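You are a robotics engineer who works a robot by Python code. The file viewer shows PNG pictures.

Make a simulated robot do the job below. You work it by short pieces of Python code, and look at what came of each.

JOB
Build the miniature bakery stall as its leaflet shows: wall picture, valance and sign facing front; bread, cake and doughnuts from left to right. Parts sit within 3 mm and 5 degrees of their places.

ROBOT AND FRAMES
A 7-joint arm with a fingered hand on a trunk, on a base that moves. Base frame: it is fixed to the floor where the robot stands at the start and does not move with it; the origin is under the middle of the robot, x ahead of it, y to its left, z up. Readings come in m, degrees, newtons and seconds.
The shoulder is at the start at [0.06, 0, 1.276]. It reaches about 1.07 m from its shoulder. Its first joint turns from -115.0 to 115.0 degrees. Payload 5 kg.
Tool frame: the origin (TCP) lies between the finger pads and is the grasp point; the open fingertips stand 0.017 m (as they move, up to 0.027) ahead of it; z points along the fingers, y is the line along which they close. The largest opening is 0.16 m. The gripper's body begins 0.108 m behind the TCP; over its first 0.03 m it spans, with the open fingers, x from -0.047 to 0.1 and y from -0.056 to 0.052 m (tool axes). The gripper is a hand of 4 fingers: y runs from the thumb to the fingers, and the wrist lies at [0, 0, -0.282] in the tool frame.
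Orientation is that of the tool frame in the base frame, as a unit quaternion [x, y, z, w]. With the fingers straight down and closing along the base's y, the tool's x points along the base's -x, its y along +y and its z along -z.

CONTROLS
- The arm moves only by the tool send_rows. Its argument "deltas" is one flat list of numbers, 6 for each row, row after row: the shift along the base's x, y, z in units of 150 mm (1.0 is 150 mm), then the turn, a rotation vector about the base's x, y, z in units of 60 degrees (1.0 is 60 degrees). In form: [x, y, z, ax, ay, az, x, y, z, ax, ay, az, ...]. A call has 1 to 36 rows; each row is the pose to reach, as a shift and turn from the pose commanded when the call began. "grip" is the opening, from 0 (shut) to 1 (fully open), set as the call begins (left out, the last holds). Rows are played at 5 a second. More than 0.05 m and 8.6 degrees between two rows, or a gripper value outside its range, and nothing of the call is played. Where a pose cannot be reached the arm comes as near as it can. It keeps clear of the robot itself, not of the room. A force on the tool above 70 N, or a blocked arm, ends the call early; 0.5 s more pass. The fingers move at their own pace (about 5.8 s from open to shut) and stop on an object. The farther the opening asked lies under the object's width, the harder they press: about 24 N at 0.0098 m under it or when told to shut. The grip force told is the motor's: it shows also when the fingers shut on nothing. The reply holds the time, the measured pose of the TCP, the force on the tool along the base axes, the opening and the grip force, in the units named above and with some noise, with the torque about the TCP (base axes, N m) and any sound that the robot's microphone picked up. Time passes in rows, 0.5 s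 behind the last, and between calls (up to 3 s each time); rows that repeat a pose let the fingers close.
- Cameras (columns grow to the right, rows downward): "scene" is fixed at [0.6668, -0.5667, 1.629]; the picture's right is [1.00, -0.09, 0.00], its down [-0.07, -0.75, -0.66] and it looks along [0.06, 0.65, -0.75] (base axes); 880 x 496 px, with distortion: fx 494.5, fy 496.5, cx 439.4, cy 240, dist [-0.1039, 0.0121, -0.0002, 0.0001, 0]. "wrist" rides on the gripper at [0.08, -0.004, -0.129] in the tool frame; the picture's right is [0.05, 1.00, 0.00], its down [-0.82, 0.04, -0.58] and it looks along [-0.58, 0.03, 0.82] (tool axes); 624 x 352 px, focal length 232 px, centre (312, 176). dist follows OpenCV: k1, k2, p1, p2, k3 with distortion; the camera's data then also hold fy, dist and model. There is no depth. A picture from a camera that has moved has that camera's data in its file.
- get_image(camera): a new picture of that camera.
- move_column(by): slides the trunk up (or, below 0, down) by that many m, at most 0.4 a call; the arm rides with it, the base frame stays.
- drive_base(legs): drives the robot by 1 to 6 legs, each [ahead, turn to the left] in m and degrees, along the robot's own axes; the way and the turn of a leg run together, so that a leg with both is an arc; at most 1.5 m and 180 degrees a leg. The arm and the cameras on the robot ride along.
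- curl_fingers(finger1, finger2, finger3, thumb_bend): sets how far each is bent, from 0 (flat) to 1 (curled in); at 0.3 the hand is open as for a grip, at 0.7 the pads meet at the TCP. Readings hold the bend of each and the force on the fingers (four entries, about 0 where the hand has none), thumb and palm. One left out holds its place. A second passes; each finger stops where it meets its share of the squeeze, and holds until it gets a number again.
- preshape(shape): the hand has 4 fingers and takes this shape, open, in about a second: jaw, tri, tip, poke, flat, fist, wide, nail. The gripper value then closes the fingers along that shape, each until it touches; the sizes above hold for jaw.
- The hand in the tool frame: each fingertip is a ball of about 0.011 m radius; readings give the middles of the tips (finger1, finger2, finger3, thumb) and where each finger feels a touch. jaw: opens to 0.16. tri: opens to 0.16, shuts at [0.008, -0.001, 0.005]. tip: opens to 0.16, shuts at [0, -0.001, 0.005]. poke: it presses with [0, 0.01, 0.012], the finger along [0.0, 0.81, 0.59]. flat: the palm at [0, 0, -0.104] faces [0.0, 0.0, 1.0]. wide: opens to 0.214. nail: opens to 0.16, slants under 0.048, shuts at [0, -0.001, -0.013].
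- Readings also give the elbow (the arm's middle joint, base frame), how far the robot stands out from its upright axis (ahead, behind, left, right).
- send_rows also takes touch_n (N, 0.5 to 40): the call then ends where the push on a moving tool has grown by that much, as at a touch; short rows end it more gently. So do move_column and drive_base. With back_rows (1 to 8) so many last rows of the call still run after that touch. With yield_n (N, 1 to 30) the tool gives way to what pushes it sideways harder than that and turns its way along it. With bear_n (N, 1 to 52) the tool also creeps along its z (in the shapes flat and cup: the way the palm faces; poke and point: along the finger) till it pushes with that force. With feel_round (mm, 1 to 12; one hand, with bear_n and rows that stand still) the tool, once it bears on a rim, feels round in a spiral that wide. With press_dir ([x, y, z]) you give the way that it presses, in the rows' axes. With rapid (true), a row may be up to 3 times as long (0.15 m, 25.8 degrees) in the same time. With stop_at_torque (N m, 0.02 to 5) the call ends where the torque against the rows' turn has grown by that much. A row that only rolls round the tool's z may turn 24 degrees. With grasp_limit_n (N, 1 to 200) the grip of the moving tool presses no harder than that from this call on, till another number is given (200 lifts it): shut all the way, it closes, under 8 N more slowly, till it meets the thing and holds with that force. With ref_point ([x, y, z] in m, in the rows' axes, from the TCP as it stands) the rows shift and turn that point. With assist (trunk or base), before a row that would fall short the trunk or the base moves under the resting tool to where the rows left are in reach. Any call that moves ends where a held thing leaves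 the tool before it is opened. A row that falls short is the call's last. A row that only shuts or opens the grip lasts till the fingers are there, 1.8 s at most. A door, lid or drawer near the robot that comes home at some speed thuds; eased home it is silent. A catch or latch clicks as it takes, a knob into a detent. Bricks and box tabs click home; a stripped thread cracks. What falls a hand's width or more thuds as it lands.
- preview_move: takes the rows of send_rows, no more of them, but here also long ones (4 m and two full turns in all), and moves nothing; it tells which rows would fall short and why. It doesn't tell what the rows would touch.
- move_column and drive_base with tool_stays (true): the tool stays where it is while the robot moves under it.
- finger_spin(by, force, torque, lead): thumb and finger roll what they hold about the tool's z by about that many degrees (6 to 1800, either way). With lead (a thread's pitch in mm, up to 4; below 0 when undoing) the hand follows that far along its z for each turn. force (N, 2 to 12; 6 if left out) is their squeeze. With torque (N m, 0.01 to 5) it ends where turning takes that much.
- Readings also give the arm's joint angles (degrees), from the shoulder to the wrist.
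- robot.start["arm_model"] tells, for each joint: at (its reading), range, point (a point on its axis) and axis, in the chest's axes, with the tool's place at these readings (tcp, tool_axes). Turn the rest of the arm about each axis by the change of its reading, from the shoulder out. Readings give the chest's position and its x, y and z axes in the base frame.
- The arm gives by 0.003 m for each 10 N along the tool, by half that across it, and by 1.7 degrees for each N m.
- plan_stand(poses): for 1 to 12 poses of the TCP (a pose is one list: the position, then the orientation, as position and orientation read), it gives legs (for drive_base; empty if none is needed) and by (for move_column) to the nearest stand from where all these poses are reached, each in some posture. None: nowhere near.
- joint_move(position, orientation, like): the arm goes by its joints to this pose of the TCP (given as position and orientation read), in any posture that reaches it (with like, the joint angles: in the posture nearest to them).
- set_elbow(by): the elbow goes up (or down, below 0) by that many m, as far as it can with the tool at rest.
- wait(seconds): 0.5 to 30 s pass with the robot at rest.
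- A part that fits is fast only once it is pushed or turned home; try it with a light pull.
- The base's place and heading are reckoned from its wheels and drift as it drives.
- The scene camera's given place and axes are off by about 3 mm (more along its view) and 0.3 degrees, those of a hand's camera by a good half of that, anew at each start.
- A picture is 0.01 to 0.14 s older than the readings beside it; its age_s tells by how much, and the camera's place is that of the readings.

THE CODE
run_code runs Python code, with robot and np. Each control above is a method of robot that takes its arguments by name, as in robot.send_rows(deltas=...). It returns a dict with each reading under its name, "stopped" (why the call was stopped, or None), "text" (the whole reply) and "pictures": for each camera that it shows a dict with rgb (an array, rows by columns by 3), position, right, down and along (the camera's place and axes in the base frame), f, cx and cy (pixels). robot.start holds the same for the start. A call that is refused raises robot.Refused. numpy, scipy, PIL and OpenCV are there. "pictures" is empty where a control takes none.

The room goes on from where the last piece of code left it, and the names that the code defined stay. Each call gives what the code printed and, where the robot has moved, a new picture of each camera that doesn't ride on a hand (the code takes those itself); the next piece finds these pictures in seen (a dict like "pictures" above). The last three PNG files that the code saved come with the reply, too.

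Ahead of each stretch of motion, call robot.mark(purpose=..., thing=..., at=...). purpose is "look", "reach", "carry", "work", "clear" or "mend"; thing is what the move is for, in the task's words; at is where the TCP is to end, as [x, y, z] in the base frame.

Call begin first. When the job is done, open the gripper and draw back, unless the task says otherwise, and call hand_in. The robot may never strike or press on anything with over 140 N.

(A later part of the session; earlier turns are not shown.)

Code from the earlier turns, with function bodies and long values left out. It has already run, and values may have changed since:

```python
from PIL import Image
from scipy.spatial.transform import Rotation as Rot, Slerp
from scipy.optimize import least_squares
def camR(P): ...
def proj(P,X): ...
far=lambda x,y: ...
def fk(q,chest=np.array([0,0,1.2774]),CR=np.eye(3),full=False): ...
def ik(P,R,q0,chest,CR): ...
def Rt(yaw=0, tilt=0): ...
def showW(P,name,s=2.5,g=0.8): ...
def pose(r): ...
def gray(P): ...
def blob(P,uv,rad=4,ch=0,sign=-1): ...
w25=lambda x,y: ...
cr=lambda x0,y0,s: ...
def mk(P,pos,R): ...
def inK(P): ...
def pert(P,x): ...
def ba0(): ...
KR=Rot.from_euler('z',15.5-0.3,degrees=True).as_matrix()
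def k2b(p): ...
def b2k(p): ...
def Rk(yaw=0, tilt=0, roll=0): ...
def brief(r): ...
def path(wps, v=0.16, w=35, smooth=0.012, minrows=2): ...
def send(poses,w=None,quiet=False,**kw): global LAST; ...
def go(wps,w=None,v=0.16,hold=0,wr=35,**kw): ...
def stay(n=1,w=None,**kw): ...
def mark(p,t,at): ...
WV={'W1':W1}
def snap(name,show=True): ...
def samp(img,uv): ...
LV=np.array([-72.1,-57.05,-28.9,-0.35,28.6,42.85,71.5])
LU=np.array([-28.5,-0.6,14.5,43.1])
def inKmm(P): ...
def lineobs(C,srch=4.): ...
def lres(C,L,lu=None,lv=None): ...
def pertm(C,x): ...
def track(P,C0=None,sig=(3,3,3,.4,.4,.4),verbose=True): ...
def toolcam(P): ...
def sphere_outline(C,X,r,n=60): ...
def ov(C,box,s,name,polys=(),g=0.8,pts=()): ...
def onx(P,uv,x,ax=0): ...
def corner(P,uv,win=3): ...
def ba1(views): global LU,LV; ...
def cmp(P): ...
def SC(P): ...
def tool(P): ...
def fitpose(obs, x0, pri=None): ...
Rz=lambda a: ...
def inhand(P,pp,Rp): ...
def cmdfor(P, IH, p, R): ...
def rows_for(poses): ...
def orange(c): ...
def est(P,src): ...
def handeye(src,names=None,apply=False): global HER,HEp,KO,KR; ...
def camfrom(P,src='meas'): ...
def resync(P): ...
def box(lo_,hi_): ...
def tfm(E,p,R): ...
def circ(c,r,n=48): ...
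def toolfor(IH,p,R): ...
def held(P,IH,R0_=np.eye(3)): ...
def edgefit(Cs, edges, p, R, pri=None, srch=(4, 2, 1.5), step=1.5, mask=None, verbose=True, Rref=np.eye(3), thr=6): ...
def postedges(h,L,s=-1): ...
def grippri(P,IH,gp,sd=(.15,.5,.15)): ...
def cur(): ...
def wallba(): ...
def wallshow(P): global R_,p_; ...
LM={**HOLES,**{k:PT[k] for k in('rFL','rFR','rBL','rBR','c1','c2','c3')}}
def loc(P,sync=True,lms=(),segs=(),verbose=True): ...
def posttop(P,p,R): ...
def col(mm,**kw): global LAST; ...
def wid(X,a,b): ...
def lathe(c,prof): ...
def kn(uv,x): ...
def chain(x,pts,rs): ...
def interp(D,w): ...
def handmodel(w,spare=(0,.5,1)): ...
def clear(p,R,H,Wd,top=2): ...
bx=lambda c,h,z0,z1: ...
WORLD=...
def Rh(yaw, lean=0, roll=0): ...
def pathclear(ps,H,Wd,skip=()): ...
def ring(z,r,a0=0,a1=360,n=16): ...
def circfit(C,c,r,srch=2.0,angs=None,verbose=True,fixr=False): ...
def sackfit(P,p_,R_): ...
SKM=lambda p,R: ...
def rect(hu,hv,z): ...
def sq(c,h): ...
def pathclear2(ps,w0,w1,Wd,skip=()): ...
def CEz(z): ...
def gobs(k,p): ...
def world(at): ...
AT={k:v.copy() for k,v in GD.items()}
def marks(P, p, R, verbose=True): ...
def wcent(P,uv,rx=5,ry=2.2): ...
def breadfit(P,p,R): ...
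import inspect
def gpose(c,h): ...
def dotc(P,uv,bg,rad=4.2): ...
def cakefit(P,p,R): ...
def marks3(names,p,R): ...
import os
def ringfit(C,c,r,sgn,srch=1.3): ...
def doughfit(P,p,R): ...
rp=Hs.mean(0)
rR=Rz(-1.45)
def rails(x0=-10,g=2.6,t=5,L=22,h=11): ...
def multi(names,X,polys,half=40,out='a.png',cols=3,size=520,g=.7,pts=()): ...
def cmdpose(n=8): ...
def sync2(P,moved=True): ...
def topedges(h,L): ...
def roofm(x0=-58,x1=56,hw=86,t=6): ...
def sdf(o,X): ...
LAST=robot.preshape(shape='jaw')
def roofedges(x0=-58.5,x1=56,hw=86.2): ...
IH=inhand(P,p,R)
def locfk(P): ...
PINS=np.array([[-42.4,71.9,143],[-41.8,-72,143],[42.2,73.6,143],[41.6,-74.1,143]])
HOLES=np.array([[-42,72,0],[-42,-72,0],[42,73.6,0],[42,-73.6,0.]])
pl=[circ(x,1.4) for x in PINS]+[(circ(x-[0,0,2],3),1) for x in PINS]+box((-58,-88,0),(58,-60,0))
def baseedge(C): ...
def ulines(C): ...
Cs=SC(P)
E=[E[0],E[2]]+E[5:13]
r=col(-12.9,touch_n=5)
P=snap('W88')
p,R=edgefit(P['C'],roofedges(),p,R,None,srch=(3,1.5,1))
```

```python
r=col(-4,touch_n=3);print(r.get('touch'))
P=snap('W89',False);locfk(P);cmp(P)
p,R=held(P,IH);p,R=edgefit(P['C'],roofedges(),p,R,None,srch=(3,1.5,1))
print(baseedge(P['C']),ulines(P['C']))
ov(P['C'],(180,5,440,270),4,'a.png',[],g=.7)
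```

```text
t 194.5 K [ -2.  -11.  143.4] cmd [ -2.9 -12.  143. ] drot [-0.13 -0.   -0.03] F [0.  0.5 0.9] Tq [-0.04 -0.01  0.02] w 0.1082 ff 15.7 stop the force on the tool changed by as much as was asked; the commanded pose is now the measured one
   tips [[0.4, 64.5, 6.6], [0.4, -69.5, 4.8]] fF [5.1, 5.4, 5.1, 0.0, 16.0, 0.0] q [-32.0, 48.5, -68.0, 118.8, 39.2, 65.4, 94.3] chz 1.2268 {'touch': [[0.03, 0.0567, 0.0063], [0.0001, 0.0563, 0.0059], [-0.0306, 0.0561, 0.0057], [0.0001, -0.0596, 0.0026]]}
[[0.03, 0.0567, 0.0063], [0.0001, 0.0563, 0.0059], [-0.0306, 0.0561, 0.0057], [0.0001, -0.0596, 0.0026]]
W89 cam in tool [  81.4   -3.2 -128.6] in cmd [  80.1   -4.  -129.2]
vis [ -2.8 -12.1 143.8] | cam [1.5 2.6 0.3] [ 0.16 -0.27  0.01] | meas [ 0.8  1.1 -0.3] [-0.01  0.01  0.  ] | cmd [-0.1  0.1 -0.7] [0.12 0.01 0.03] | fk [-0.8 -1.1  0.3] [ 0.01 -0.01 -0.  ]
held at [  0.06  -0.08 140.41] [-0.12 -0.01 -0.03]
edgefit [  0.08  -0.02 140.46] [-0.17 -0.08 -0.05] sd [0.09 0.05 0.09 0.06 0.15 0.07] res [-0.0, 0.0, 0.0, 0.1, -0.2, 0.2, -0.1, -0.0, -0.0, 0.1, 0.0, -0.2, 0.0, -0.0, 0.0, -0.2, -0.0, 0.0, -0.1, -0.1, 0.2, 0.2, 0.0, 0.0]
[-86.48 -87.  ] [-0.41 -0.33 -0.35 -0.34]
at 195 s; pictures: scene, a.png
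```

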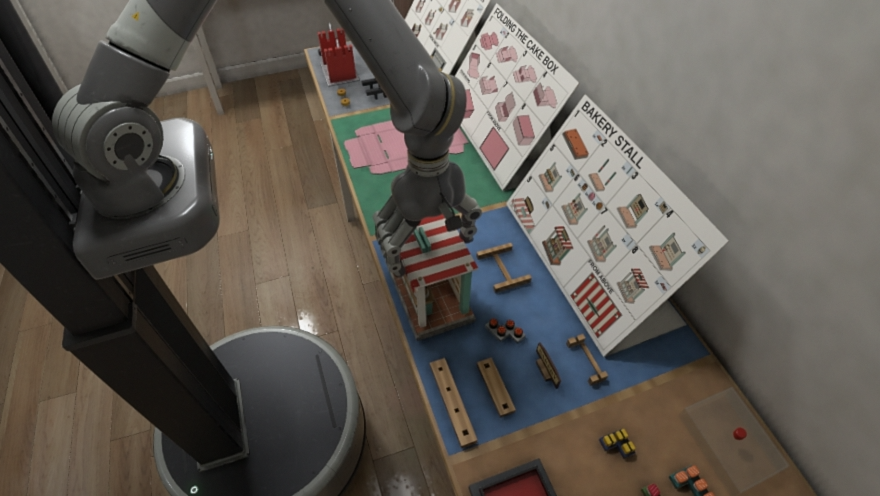

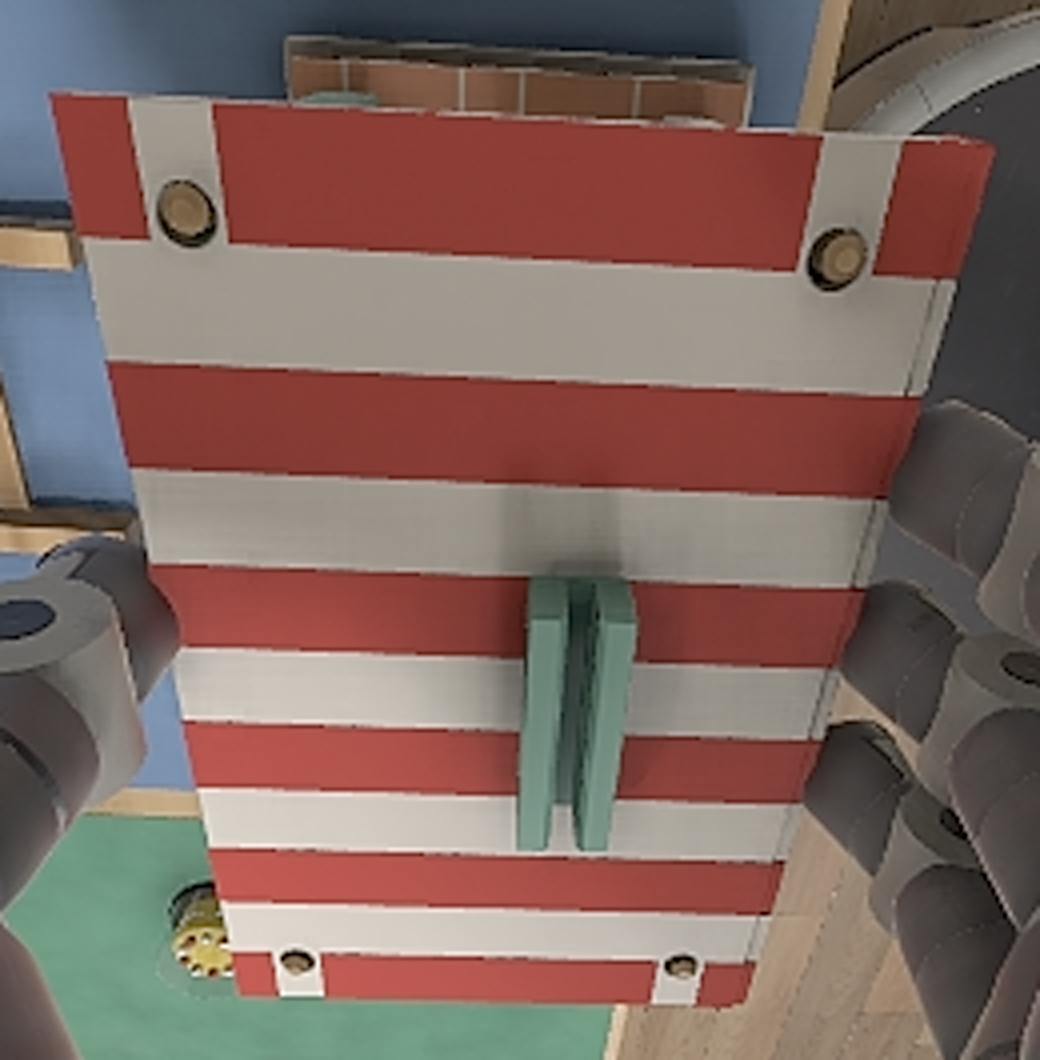

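```python
mark('clear','awning',cur()+[0,0,40])
stay(2,w=123)
P=snap('W90',False);locfk(P)
RFp,RFR_=edgefit(P['C'],roofedges(),p,R,None,srch=(3,1.5,1));print(baseedge(P['C']),ulines(P['C']))
X0=np.array([131,-230,5.])
for k,W in WV.items():
    if 'C' not in W: continue
    C=W['C'];d=X0-C['position'];uv=proj(C,X0)
    if d@C['along']>30 and 5<uv[0]<619 and 5<uv[1]<347:
        print(k,C['position'].round(0),uv.round(0),round(np.linalg.norm(d)),round(np.degrees(np.arccos(-d[2]/np.linalg.norm(d)))),end=' | ')
multi(['W1','W2','W6','W26','W38','sW90'],X0,[],half=60,out='a.png')
ov(WV['W86']['C'],(20,100,130,240),7,'b.png',[],g=.7)
ov(WV['W79']['C'],(0,190,130,260),10,'c.png',[],g=.7)
```

```text
t 195.9 K [ -1.9 -11.  143. ] cmd [ -2.9 -12.  143. ] drot [-0.13 -0.   -0.03] F [ 0.4 -0.5 -1.1] Tq [ 0.01 -0.01 -0.02] w 0.1221 ff 0.0 stop None
   tips [[-0.1, 71.5, 6.1], [0.2, -74.3, 3.6]] fF [0.0, 0.0, 0.0, 0.1, 0.1, 0.0] q [-32.0, 48.5, -67.9, 118.8, 39.3, 65.4, 94.2] chz 1.2269 {'mean force': [0.11, 0.07, 0.63], "joints allow a turn about the tool's z of": [140.0, -350.0]}
W90 cam in tool [  81.5   -3.3 -128.6] in cmd [  80.2   -4.2 -128.8]
edgefit [  0.28   0.41 140.32] [-0.17 -0.34 -0.  ] sd [0.09 0.05 0.09 0.06 0.15 0.07] res [0.0, 0.1, -0.0, 0.1, -0.1, 0.2, 0.3, -0.0, -0.2, 0.1, -0.1, -0.1, -0.0, -0.0, -0.1, -0.1, -0.2, 0.0, 0.5, -0.2, 0.1, 0.1, 0.0, -0.1]
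[-86.16 -86.58] [0.01 0.07 0.04 0.13]
W1 [-47.  17. 373.] [161. 132.] 478 40 | W2 [ -7. 144. 293.] [ 28. 131.] 492 54 | W5 [-38.  71. 233.] [ 51. 173.] 413 56 | W6 [131. -66. 232.] [492.  23.] 280 36 | W7 [124. -61. 226.] [510.  14.] 279 37 | W8 [123. -63. 214.] [523.  11.] 267 39 | W9 [125. -64. 214.] [522.  14.] 267 38 | W10 [124. -65. 215.] [520.  12.] 268 38 | W11 [123. -64. 213.] [523.  12.] 266 39 | W19 [ 32.  82. 378.] [338. 195.] 496 41 | W20 [ 25.  81. 364.] [338. 199.] 486 42 | W21 [ 27.  79. 363.] [337. 199.] 484 42 | W22 [ 26.  80. 364.] [338. 199.] 485 42 | W23 [ 27.  80. 359.] [338. 200.] 482 43 | W24 [ 26.  79. 324.] [342. 212.] 457 46 | W25 [ 26.  80. 226.] [354. 255.] 395 56 | W26 [ 27.  79. 226.] [354. 256.] 394 56 | W35 [ 103. -225.  203.] [312.  12.] 200 8 | W44 [ -23. -263.  182.] [68. 32.] 237 42 | W45 [ -21. -263.  158.] [25. 22.] 218 46 | W46 [ -20. -263.  154.] [17. 12.] 215 46 | W47 [ -21. -263.  154.] [17. 14.] 216 46 | W49 [ -20. -262.  157.] [25. 15.] 217 46 | W50 [ -21. -262.  169.] [46. 24.] 225 44 |
at 196 s; pictures: scene, a.png, b.png, c.png
```

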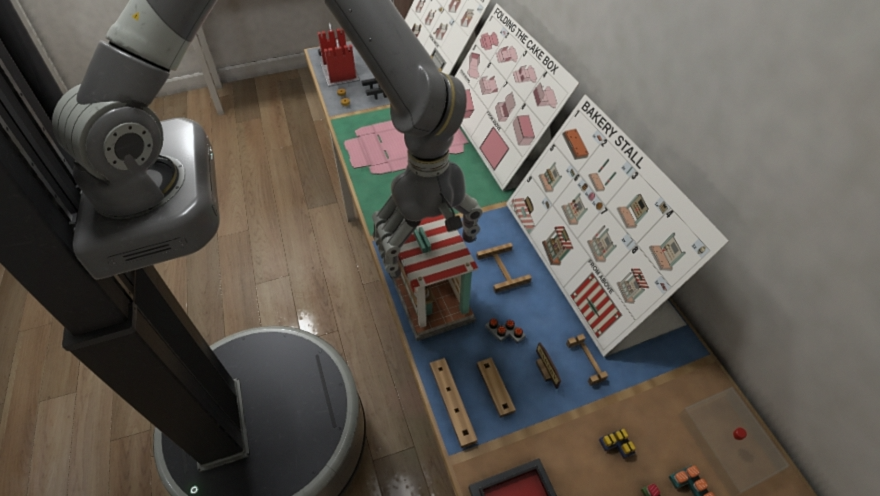

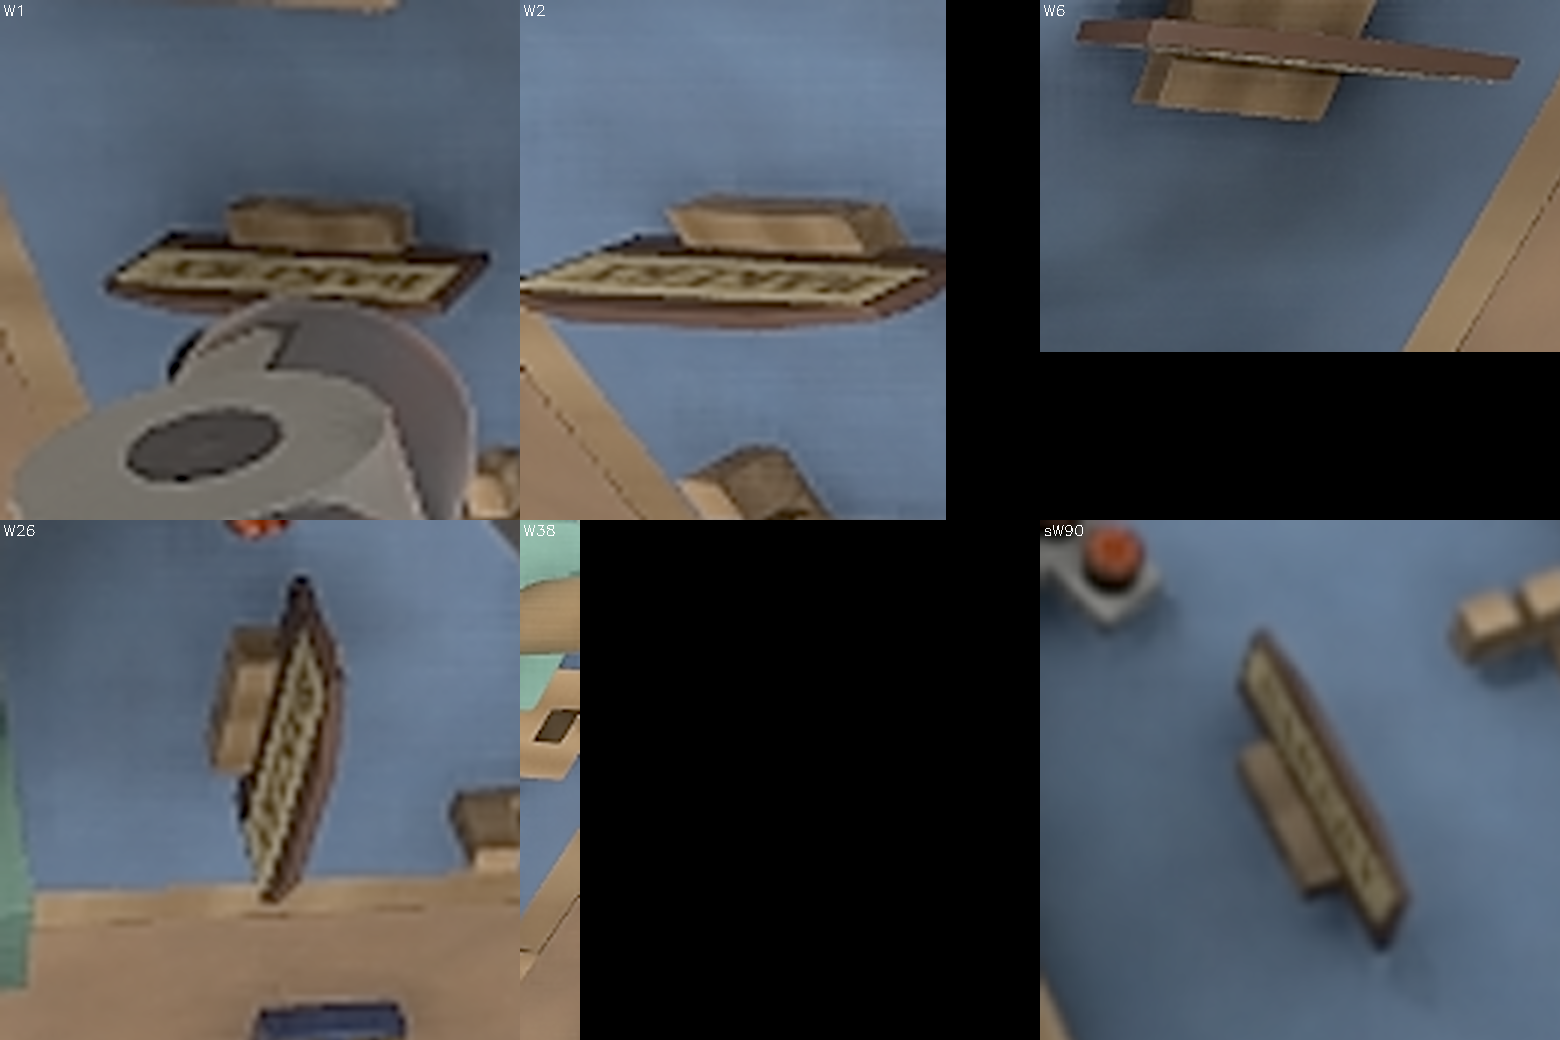

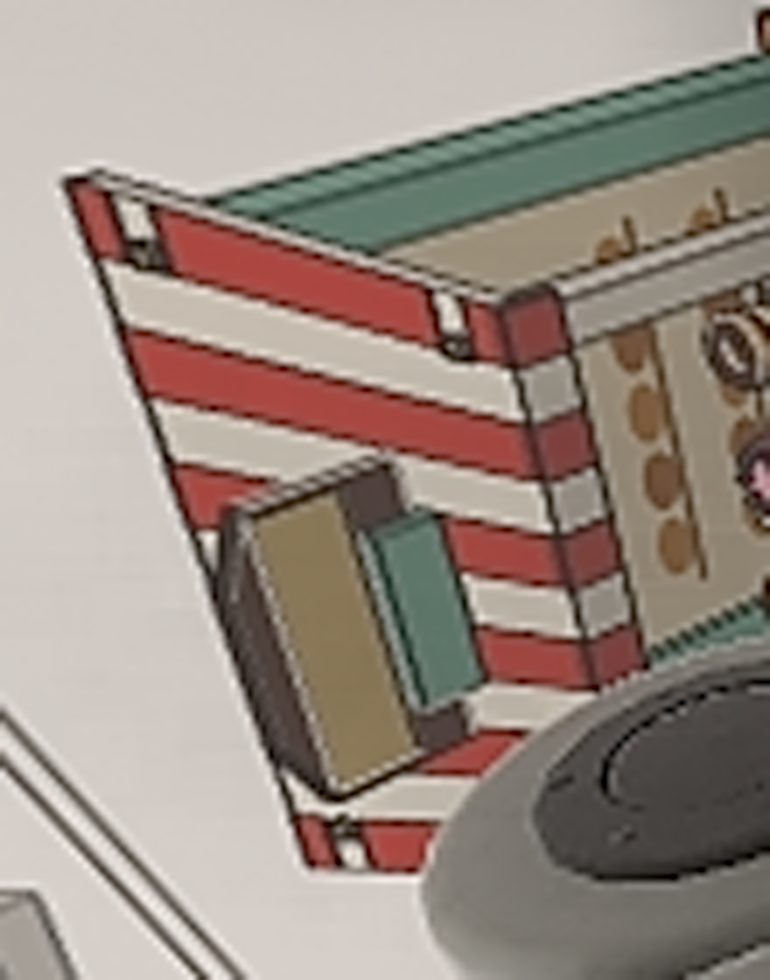

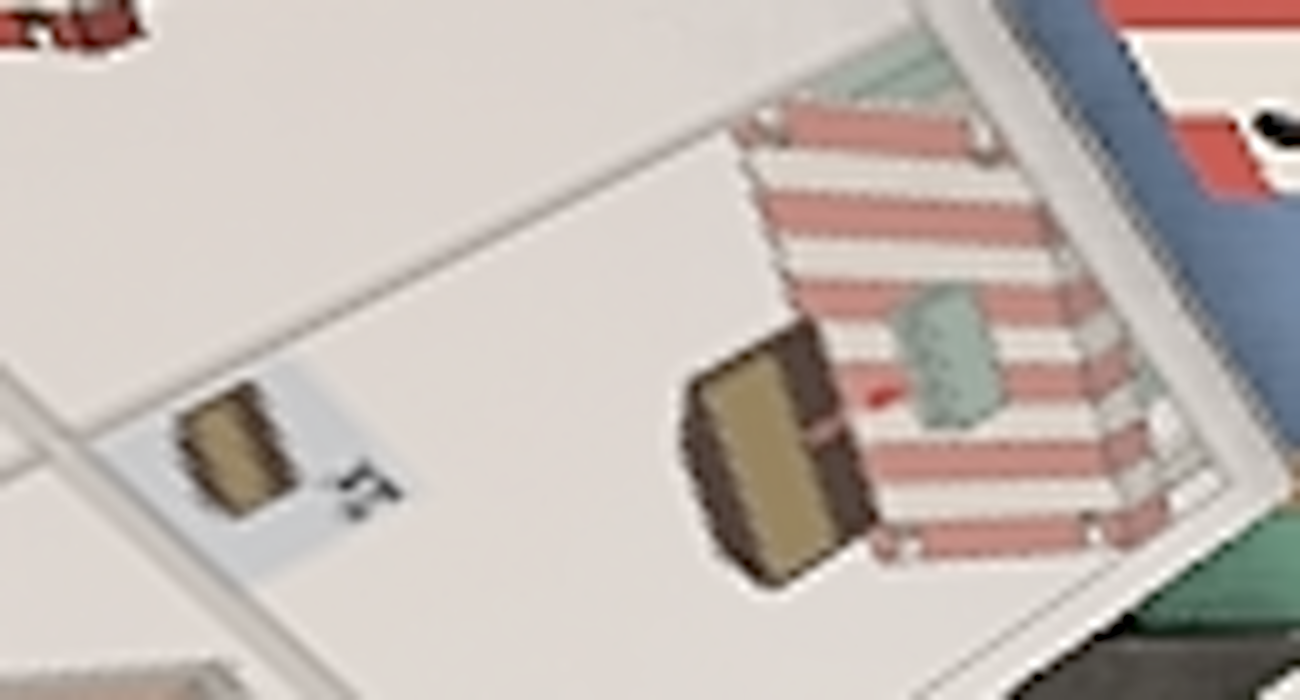

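```python
def signm(L=41,t=2,h=35,a=6):
    E=box((-t,-L,0),(t,L,h));E=[e for e in E if not(e[0][2]==h and e[1][2]==h and e[0][1]!=e[1][1])]
    y=np.linspace(-L,L,15)
    for x in(-t,t):E.append(np.c_[x+0*y,y,h+a*(1-(y/L)**2)])
    return E
sp=np.array([131,-230,-19.]);sR=Rz(-1.35)
multi(['W1','W2','W6','W26','W44','sW90'],X0,tfm(signm(),sp,sR),half=60,out='a.png')
ov(WV['W44']['C'],(0,0,140,110),9,'b.png',tfm(signm(),sp,sR),g=.6)
ov(P['C'],(295,135,355,230),11,'c.png',tfm(rails(x0=-11,g=2.4,t=6,L=24,h=13),RFp,RFR_),g=.6)
```

```text
at 196 s; pictures: a.png, b.png, c.png
```

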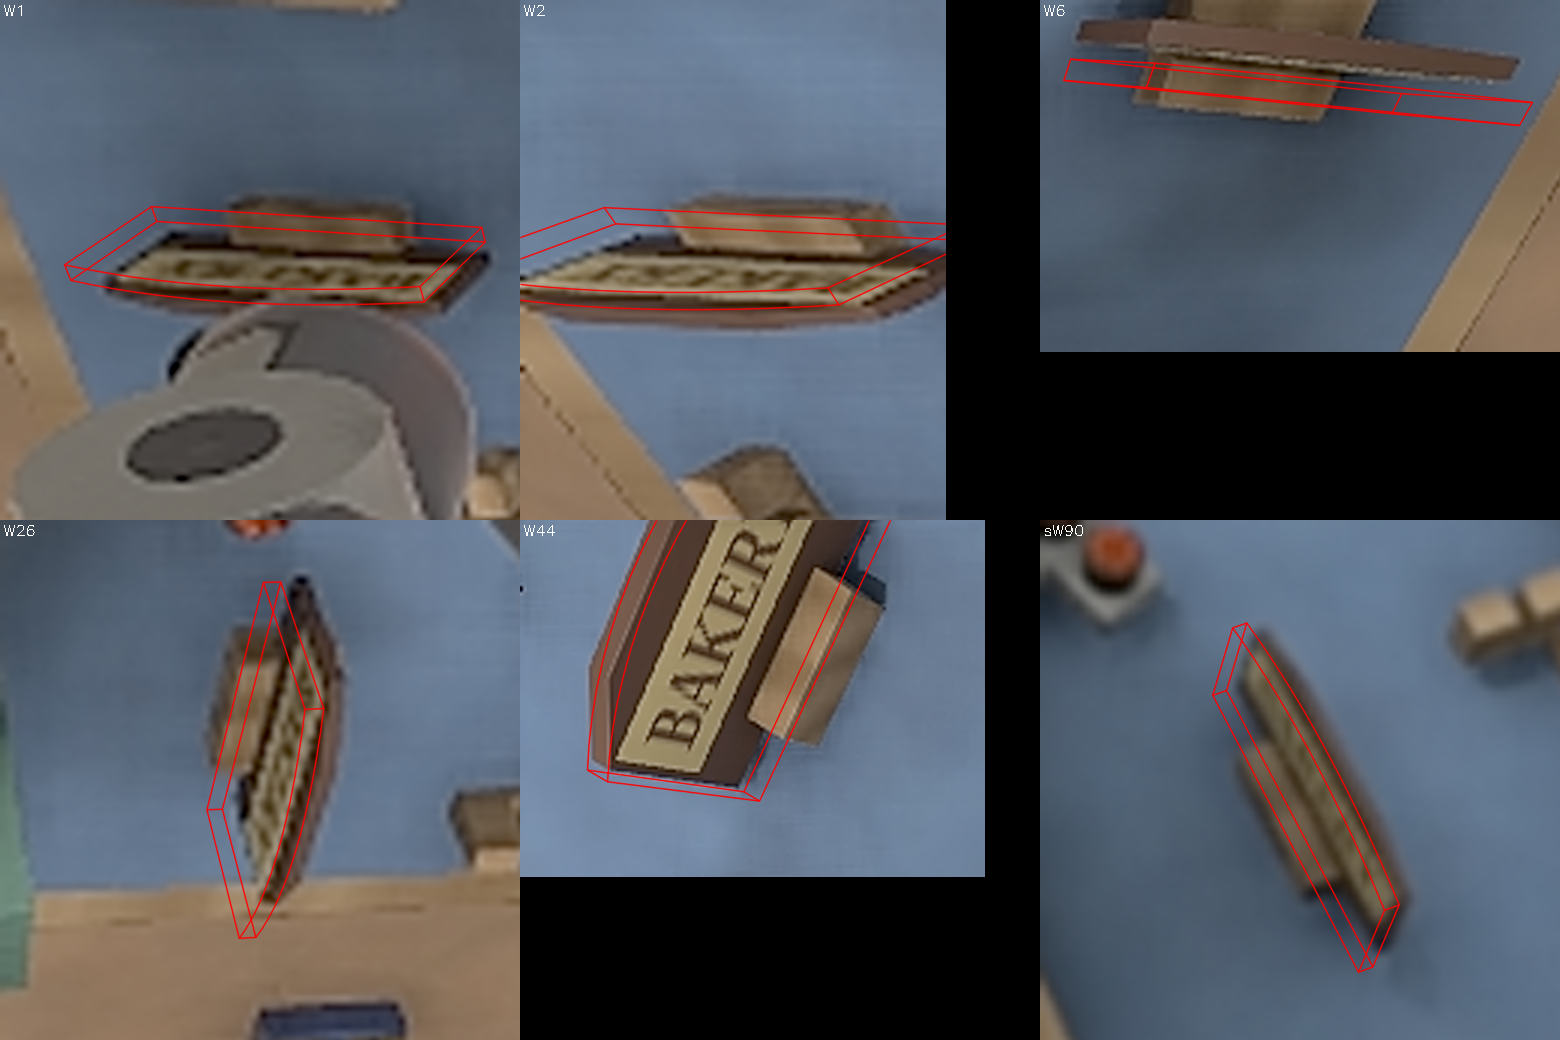

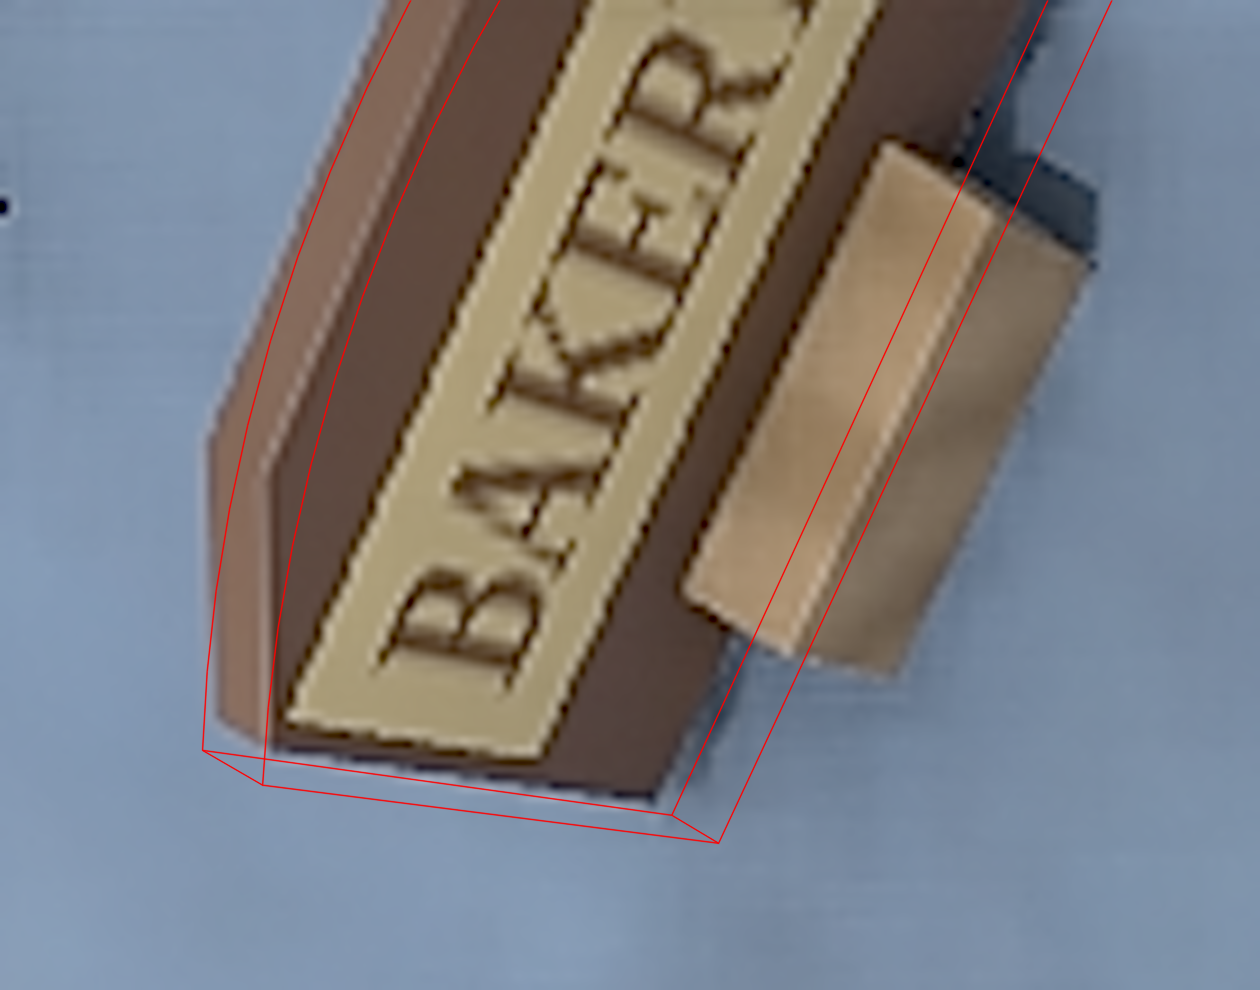

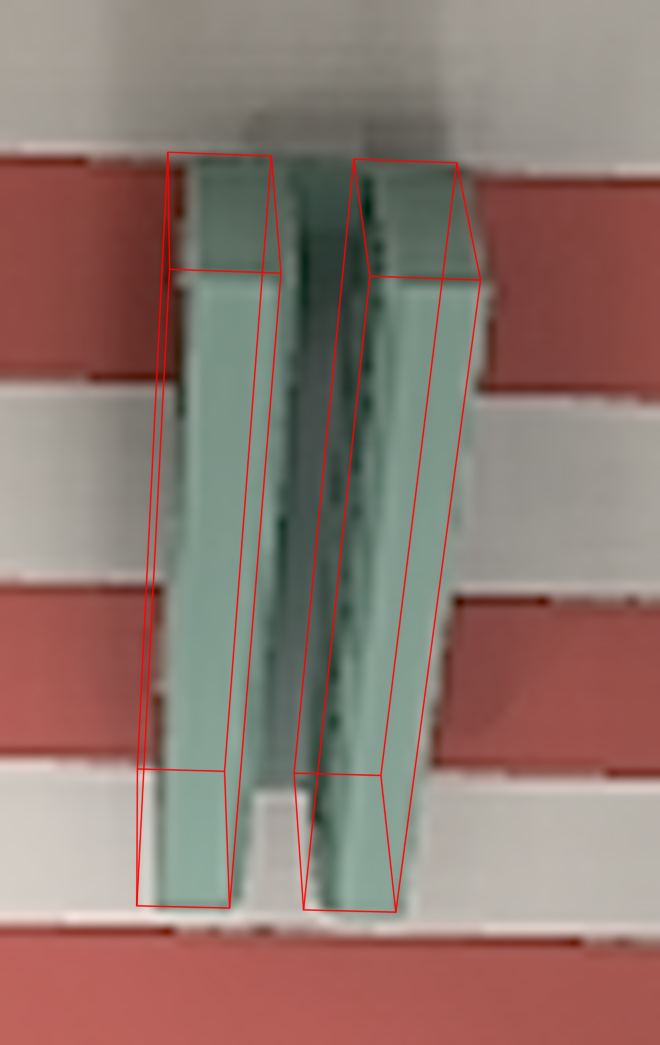

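```python
def mcr(k,X,half=60,size=520,ox=0,oy=0):
    C=SC(WV[k[1:]]) if k[0]=='s' else WV[k]['C'];uv=proj(C,X);d=(X-C['position'])@C['along'];h=half*C['f']/d;s=max(2,round(size/(2*h)));h=size/2/s
    f=cr(max(0,int(uv[0]-h)),max(0,int(uv[1]-h)),s);return C,(lambda x,y:f(x-ox,y-oy))
ob=[];f=cr(0,0,9);C=WV['W44']['C']
ob+=[(C,(-1,1,0),f(655,803)),(C,(-1,1,1),f(268,750)),(C,(-1,1,2),f(268,468)),(C,(1,1,2),f(208,435)),(C,(1,1,1),f(218,717))]
C,f=mcr('W1',X0);ob+=[(C,(-1,-1,0),f(168,231)),(C,(-1,1,0),f(489,252)),(C,(-1,-1,1),f(104,283))]
C,f=mcr('W6',X0,ox=1040);ob+=[(C,(-1,1,0),f(1076,41)),(C,(1,1,0),f(1082,21)),(C,(-1,1,1),f(1148,47)),(C,(1,1,1),f(1155,20)),(C,(1,-1,1),f(1521,59)),(C,(-1,-1,1),f(1510,80))]
C,f=mcr('W26',X0,oy=520);ob+=[(C,(-1,1,0),f(293,577)),(C,(1,1,0),f(308,577)),(C,(-1,-1,1),f(262,902))]
C,f=mcr('sW90',X0,ox=1040,oy=520);ob+=[(C,(-1,-1,0),f(1376,951)),(C,(1,-1,1),f(1411,895))]
def spt(x,m): return np.array([m[0]*x[4],m[1]*(x[5] if m[2]<2 else x[6]),(0,x[7],x[8])[m[2]]])
def fr(x):
    R=Rz(x[3])@Rot.from_euler('y',x[9],degrees=True).as_matrix()
    return np.concatenate([proj(C,x[:3]+R@spt(x,m))-q for C,m,q in ob])
s=least_squares(fr,[137,-230,-19,-1.35,2,38,22,31,41,0]);print(s.x.round(2),s.fun.std());sx=s.x
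def signm(t=sx[4],L=sx[5],l=sx[6],h=sx[7],H=sx[8]):
    o=[(L,0),(L,h),(l,H),(-l,H),(-L,h),(-L,0),(L,0)]
    return [np.array([(x,y,z) for y,z in o]) for x in(-t,t)]+[np.array([(-t,y,z),(t,y,z)]) for y,z in o]
sp=sx[:3].copy();sR=Rz(sx[3])
multi(['W1','W2','W6','W26','W44','sW90'],X0,tfm(signm(),sp,sR),half=60,out='a.png')
```

```text
[ 138.25 -229.22  -20.1    -0.74    1.91   39.89   20.15   29.84   36.26   -0.87] 0.5385006194858235
at 196 s; pictures: a.png
```

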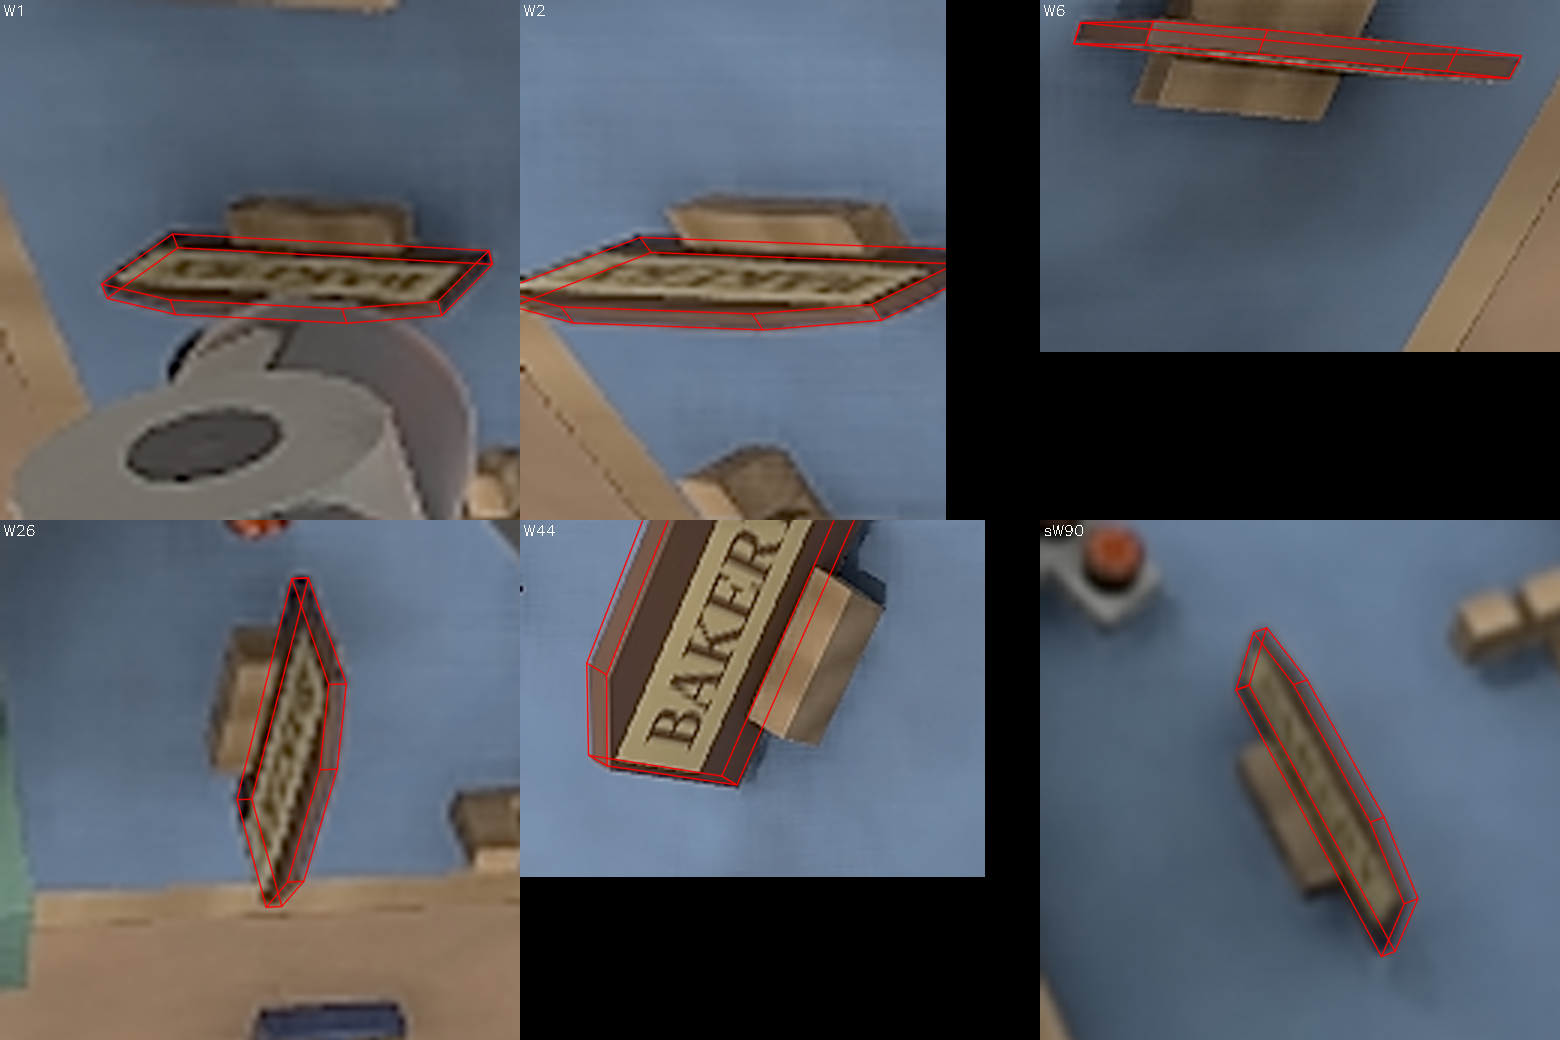

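```python
WORLD['roof']=('b',(-58.5,-86,127),(56,86,140.3));WORLD['rails']=('b',(-20.3,-24,140),(-3.6,24,153.3))
WORLD['sign']=('b',(136,-269.2,-20),(140.4,-189.2,16.2));WORLD['sholder']=('b',(125,-250,-21),(151,-209,-9));WORLD['wholder']=('b',(185,-285,-21),(225,-170,0))
Wd=world(AT);sync2(P,False)
sR=Rz(-1.1);R4=Rh(-271.1,0,4.8);g4=sp+[0,0,27]-R4@[0,-.7,5]
go([(cur()+[0,0,32],None,.12)])
c0=cur()
wps=[(c0+[8,-40,12],None,.12),((70,-160,165),R4,.14),(g4+[-6,4,75],None,.13),(g4+[0,0,32],None,.08),(g4,None,.04)]
ps=path(wps);cl=pathclear2(ps,122,22,Wd);print(g4,len(ps),cl)
print(robot.preview_move(deltas=rows_for(ps))['text'][:80])
```

```text
ctl-vis [ 0.13 -0.   -0.17]
t 197.0 K [ -3.5 -10.5 175.1] cmd [ -2.5 -11.7 175.2] drot [ 0.01 -0.07  0.11] F [ 1.1 -0.6 -0.3] Tq [-0.01 -0.02 -0.05] w 0.1221 ff 0.0 stop None
   tips [[-0.1, 71.5, 6.1], [0.2, -74.3, 3.6]] fF [0.1, 0.0, 0.0, 0.0, 0.0, 0.0] q [-34.5, 45.6, -71.6, 118.3, 34.2, 68.3, 95.8] chz 1.2269 {"joints allow a turn about the tool's z of": [140.0, -350.0]}
[ 137.9726 -229.2143   11.939 ] 20 [(6.2, 'thumb', 'sholder', 20), (8.2, 'f2', 'sholder', 20), (8.9, 'thumb', 'sign', 18), (9.0, 'f2', 'sign', 18), (20.0, 'thumb', 'wholder', 17)]
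every row is in reach
fingertips at the last pose, as now bent (base frame): [[0
at 197 s; pictures: scene
```

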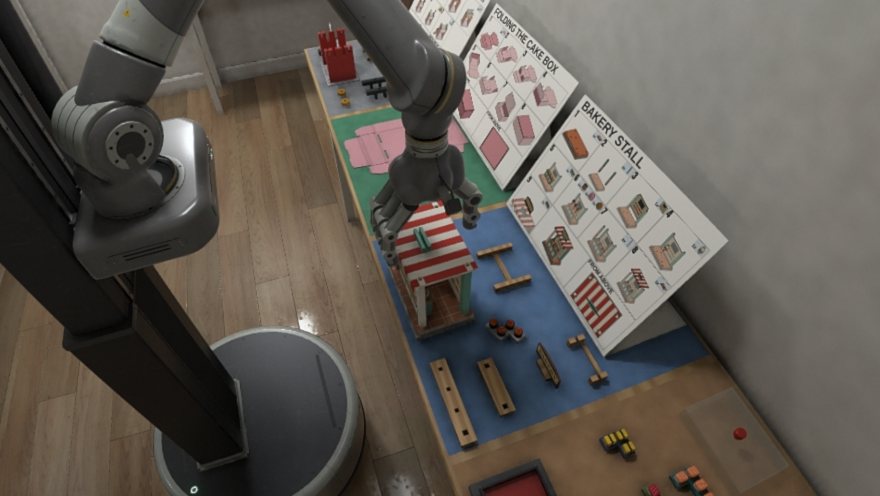

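```python
P=snap('W91',False);locfk(P)
o=[]
for i,(p_,R_) in enumerate(ps):
    w=max(22,122-28*(0.2*i+.25));o+=[c+(i,) for c in clear(b2k(p_),KR.T@R_,handmodel(w,None),Wd,2)]
print(sorted(o)[:6]);assert min(o)[0]>4
mark('reach','sign',g4)
go(wps,w=22)
print(LAST['fingertips'])
P=snap('W92');loc(P)
def signedges(t=2,L=40,l=20,h=30,H=36):
    E=[[(-t,-L,0),(t,-L,0)],[(-t,-L,h),(t,-L,h)],[(-t,L,h),(t,L,h)]]
    for x in(-t,t):E+=[[(x,-L,0),(x,-L,h)],[(x,-L,h),(x,-l,H)],[(x,-l,H),(x,l,H)],[(x,l,H),(x,L,h)]]
    return E
ov(P['C'],(270,70,350,260),6,'a.png',tfm(signm(),sp,sR),g=.6)
ov(P['C'],(270,70,350,260),6,'b.png',[],g=.6)
```

```text
W91 cam in tool [  79.9   -2.7 -130.1] in cmd [  78.7   -1.6 -130. ]
[(6.2, 'thumb', 'sholder', 19), (8.0, 'thumb', 'sholder', 18), (8.2, 'f2', 'sholder', 19), (8.4, 'f3', 'sign', 17), (8.4, 'f3', 'sign', 18), (8.9, 'thumb', 'sign', 17)]
t 201.5 K [ 136.8 -230.3   12.2] cmd [ 138.  -229.2   11.9] drot [ 0.04 -0.31  0.12] F [-0.9 -0.1  0.4] Tq [ 0.01 -0.   -0.01] w 0.0219 ff 0.1 stop None
   tips [[0.5, 20.6, 5.4], [-0.3, -23.9, 3.9]] fF [0.0, 0.0, 0.1, 0.0, 0.0, 0.0] q [8.9, 79.3, -54.4, 60.0, 33.3, 81.4, 99.9] chz 1.2269 {"joints allow a turn about the tool's z of": [80.0, -310.0]}
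[[0.0302, 0.0204, 0.0062], [0.0005, 0.0206, 0.0054], [-0.0295, 0.0203, 0.0065], [-0.0003, -0.0239, 0.0039]]
W92 cam in tool [  79.6   -2.8 -129.1] in cmd [  80.8   -1.1 -129.2]
Traceback (most recent call last):
  File "code132", line 9, in <module>
    P=snap('W92');loc(P)
                  ~~~^^^
  File "code42", line 6, in loc
    C=track(P,C0,sig=(.8,.8,.6,.12,.12,.12),verbose=False);L=P['L']
  File "code13", line 35, in track
    L=lineobs(C,srch)
  File "code13", line 7, in lineobs
    out=[];Hh=np.array(list(HOLES.values()));img=C['fl'];H_,W_=img.shape[:2]
                            ^^^^^^^^^^^^
AttributeError: 'numpy.ndarray' object has no attribute 'values'
at 201 s; pictures: scene, w.png
```

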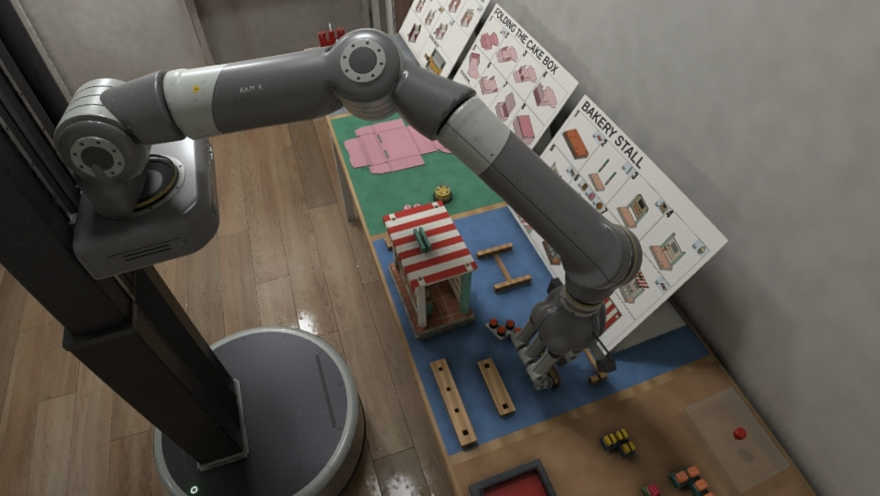

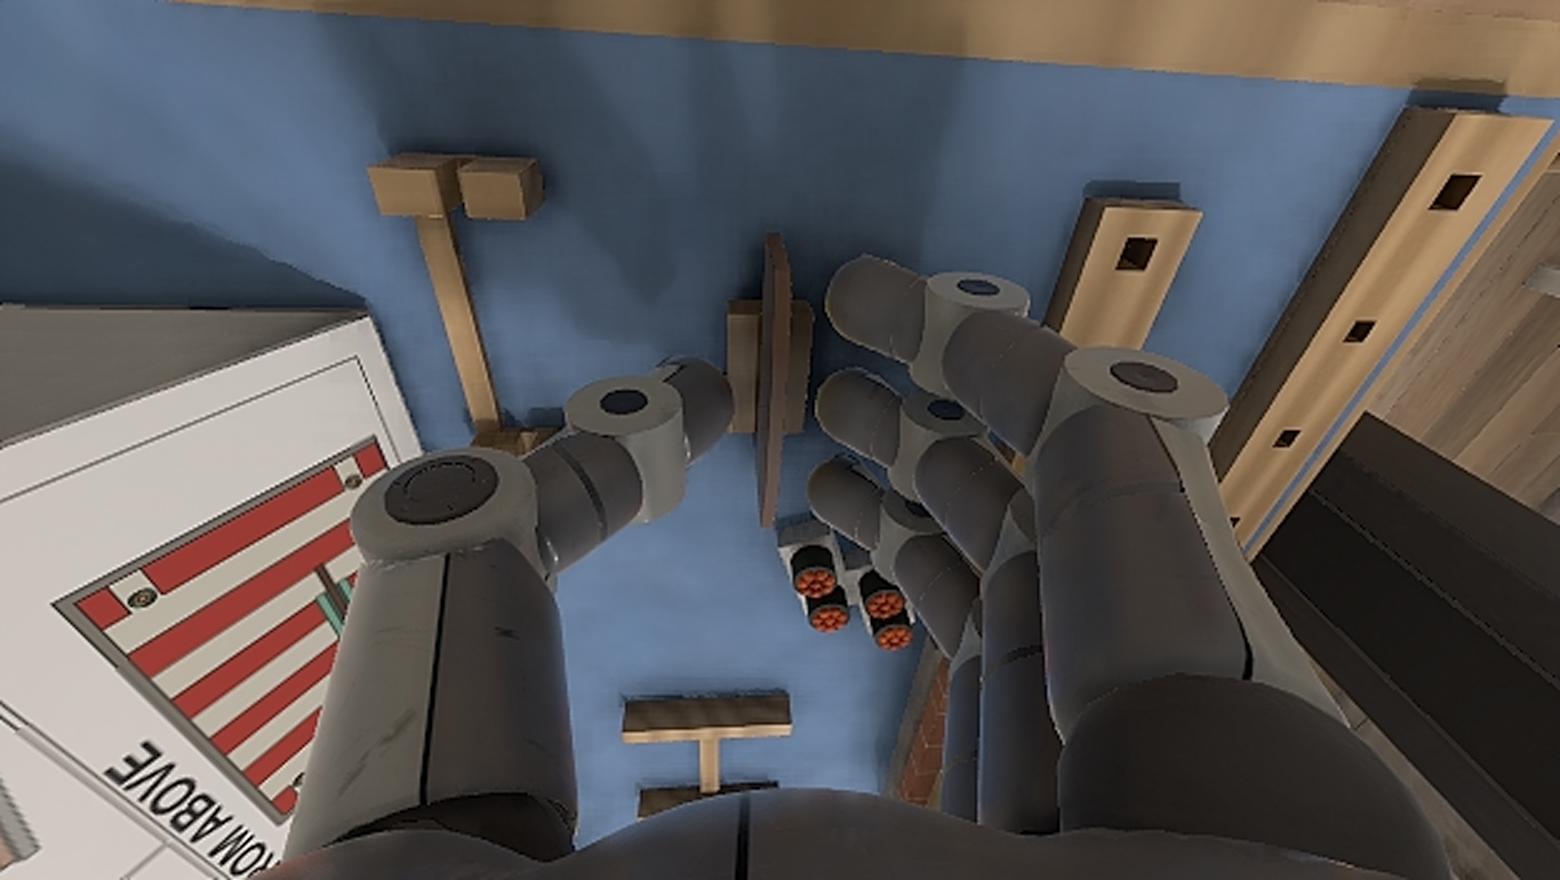

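```python
RH=HOLES.copy();HOLES={k:tuple(LM[k][:2]) for k in('FL','BL','FR','BR','cL','cR','sack')}
locfk(P);cmp(P)
def signedges(t=2,L=40,l=20,h=30,H=36):
    E=[[(-t,-L,0),(t,-L,0)],[(-t,-L,h),(t,-L,h)],[(-t,L,h),(t,L,h)]]
    for x in(-t,t):E+=[[(x,-L,0),(x,-L,h)],[(x,-L,h),(x,-l,H)],[(x,-l,H),(x,l,H)],[(x,l,H),(x,L,h)]]
    return E
ov(P['C'],(285,80,335,225),7,'a.png',tfm(signm(),sp,sR),g=.6)
sp2,sR2=edgefit(P['C'],signedges(),sp,sR,lambda p,R:np.r_[(p[2]-sp[2])/.5,np.degrees(Rot.from_matrix(R@sR.T).as_rotvec())[:2]/[.2,2]],srch=(3,1.5,1))
ov(P['C'],(285,80,335,225),7,'b.png',tfm(signm(),sp2,sR2),g=.6);ov(P['C'],(285,80,335,225),7,'c.png',[],g=.6)
Image.fromarray(np.hstack([np.array(Image.open(n)) for n in('a.png','b.png','c.png')])).save('a.png');os.remove('b.png');os.remove('c.png')
pt,Rtl=tool(P);print((((np.array(LAST['fingertips'])*1000)@Rtl.T+pt-sp2)@sR2).round(1))
```

```text
vis [ 136.6 -230.9   12.4] | cam [0.6 4.2 1.1] [ 0.28 -0.26 -0.06] | meas [ 0.2  0.6 -0.2] [-0.02 -0.07  0.05] | cmd [ 1.4  1.7 -0.5] [-0.06  0.24 -0.07] | fk [-0.2 -0.6  0.2] [ 0.02  0.07 -0.05]
edgefit [ 135.33 -229.39  -19.85] [-0.    4.92  0.18] sd [0.27 0.17 0.28 0.17 0.52 0.15] res [-0.0, -0.1, 0.0, 1.3, -1.2, 0.7, 0.2, -0.1, -1.2, -0.1]
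[[-22.5 -31.3  25.9]
 [-22.1  -1.6  26.7]
 [-21.2  28.4  25.7]
 [ 22.4  -1.7  28.5]]
at 201 s; pictures: a.png
```

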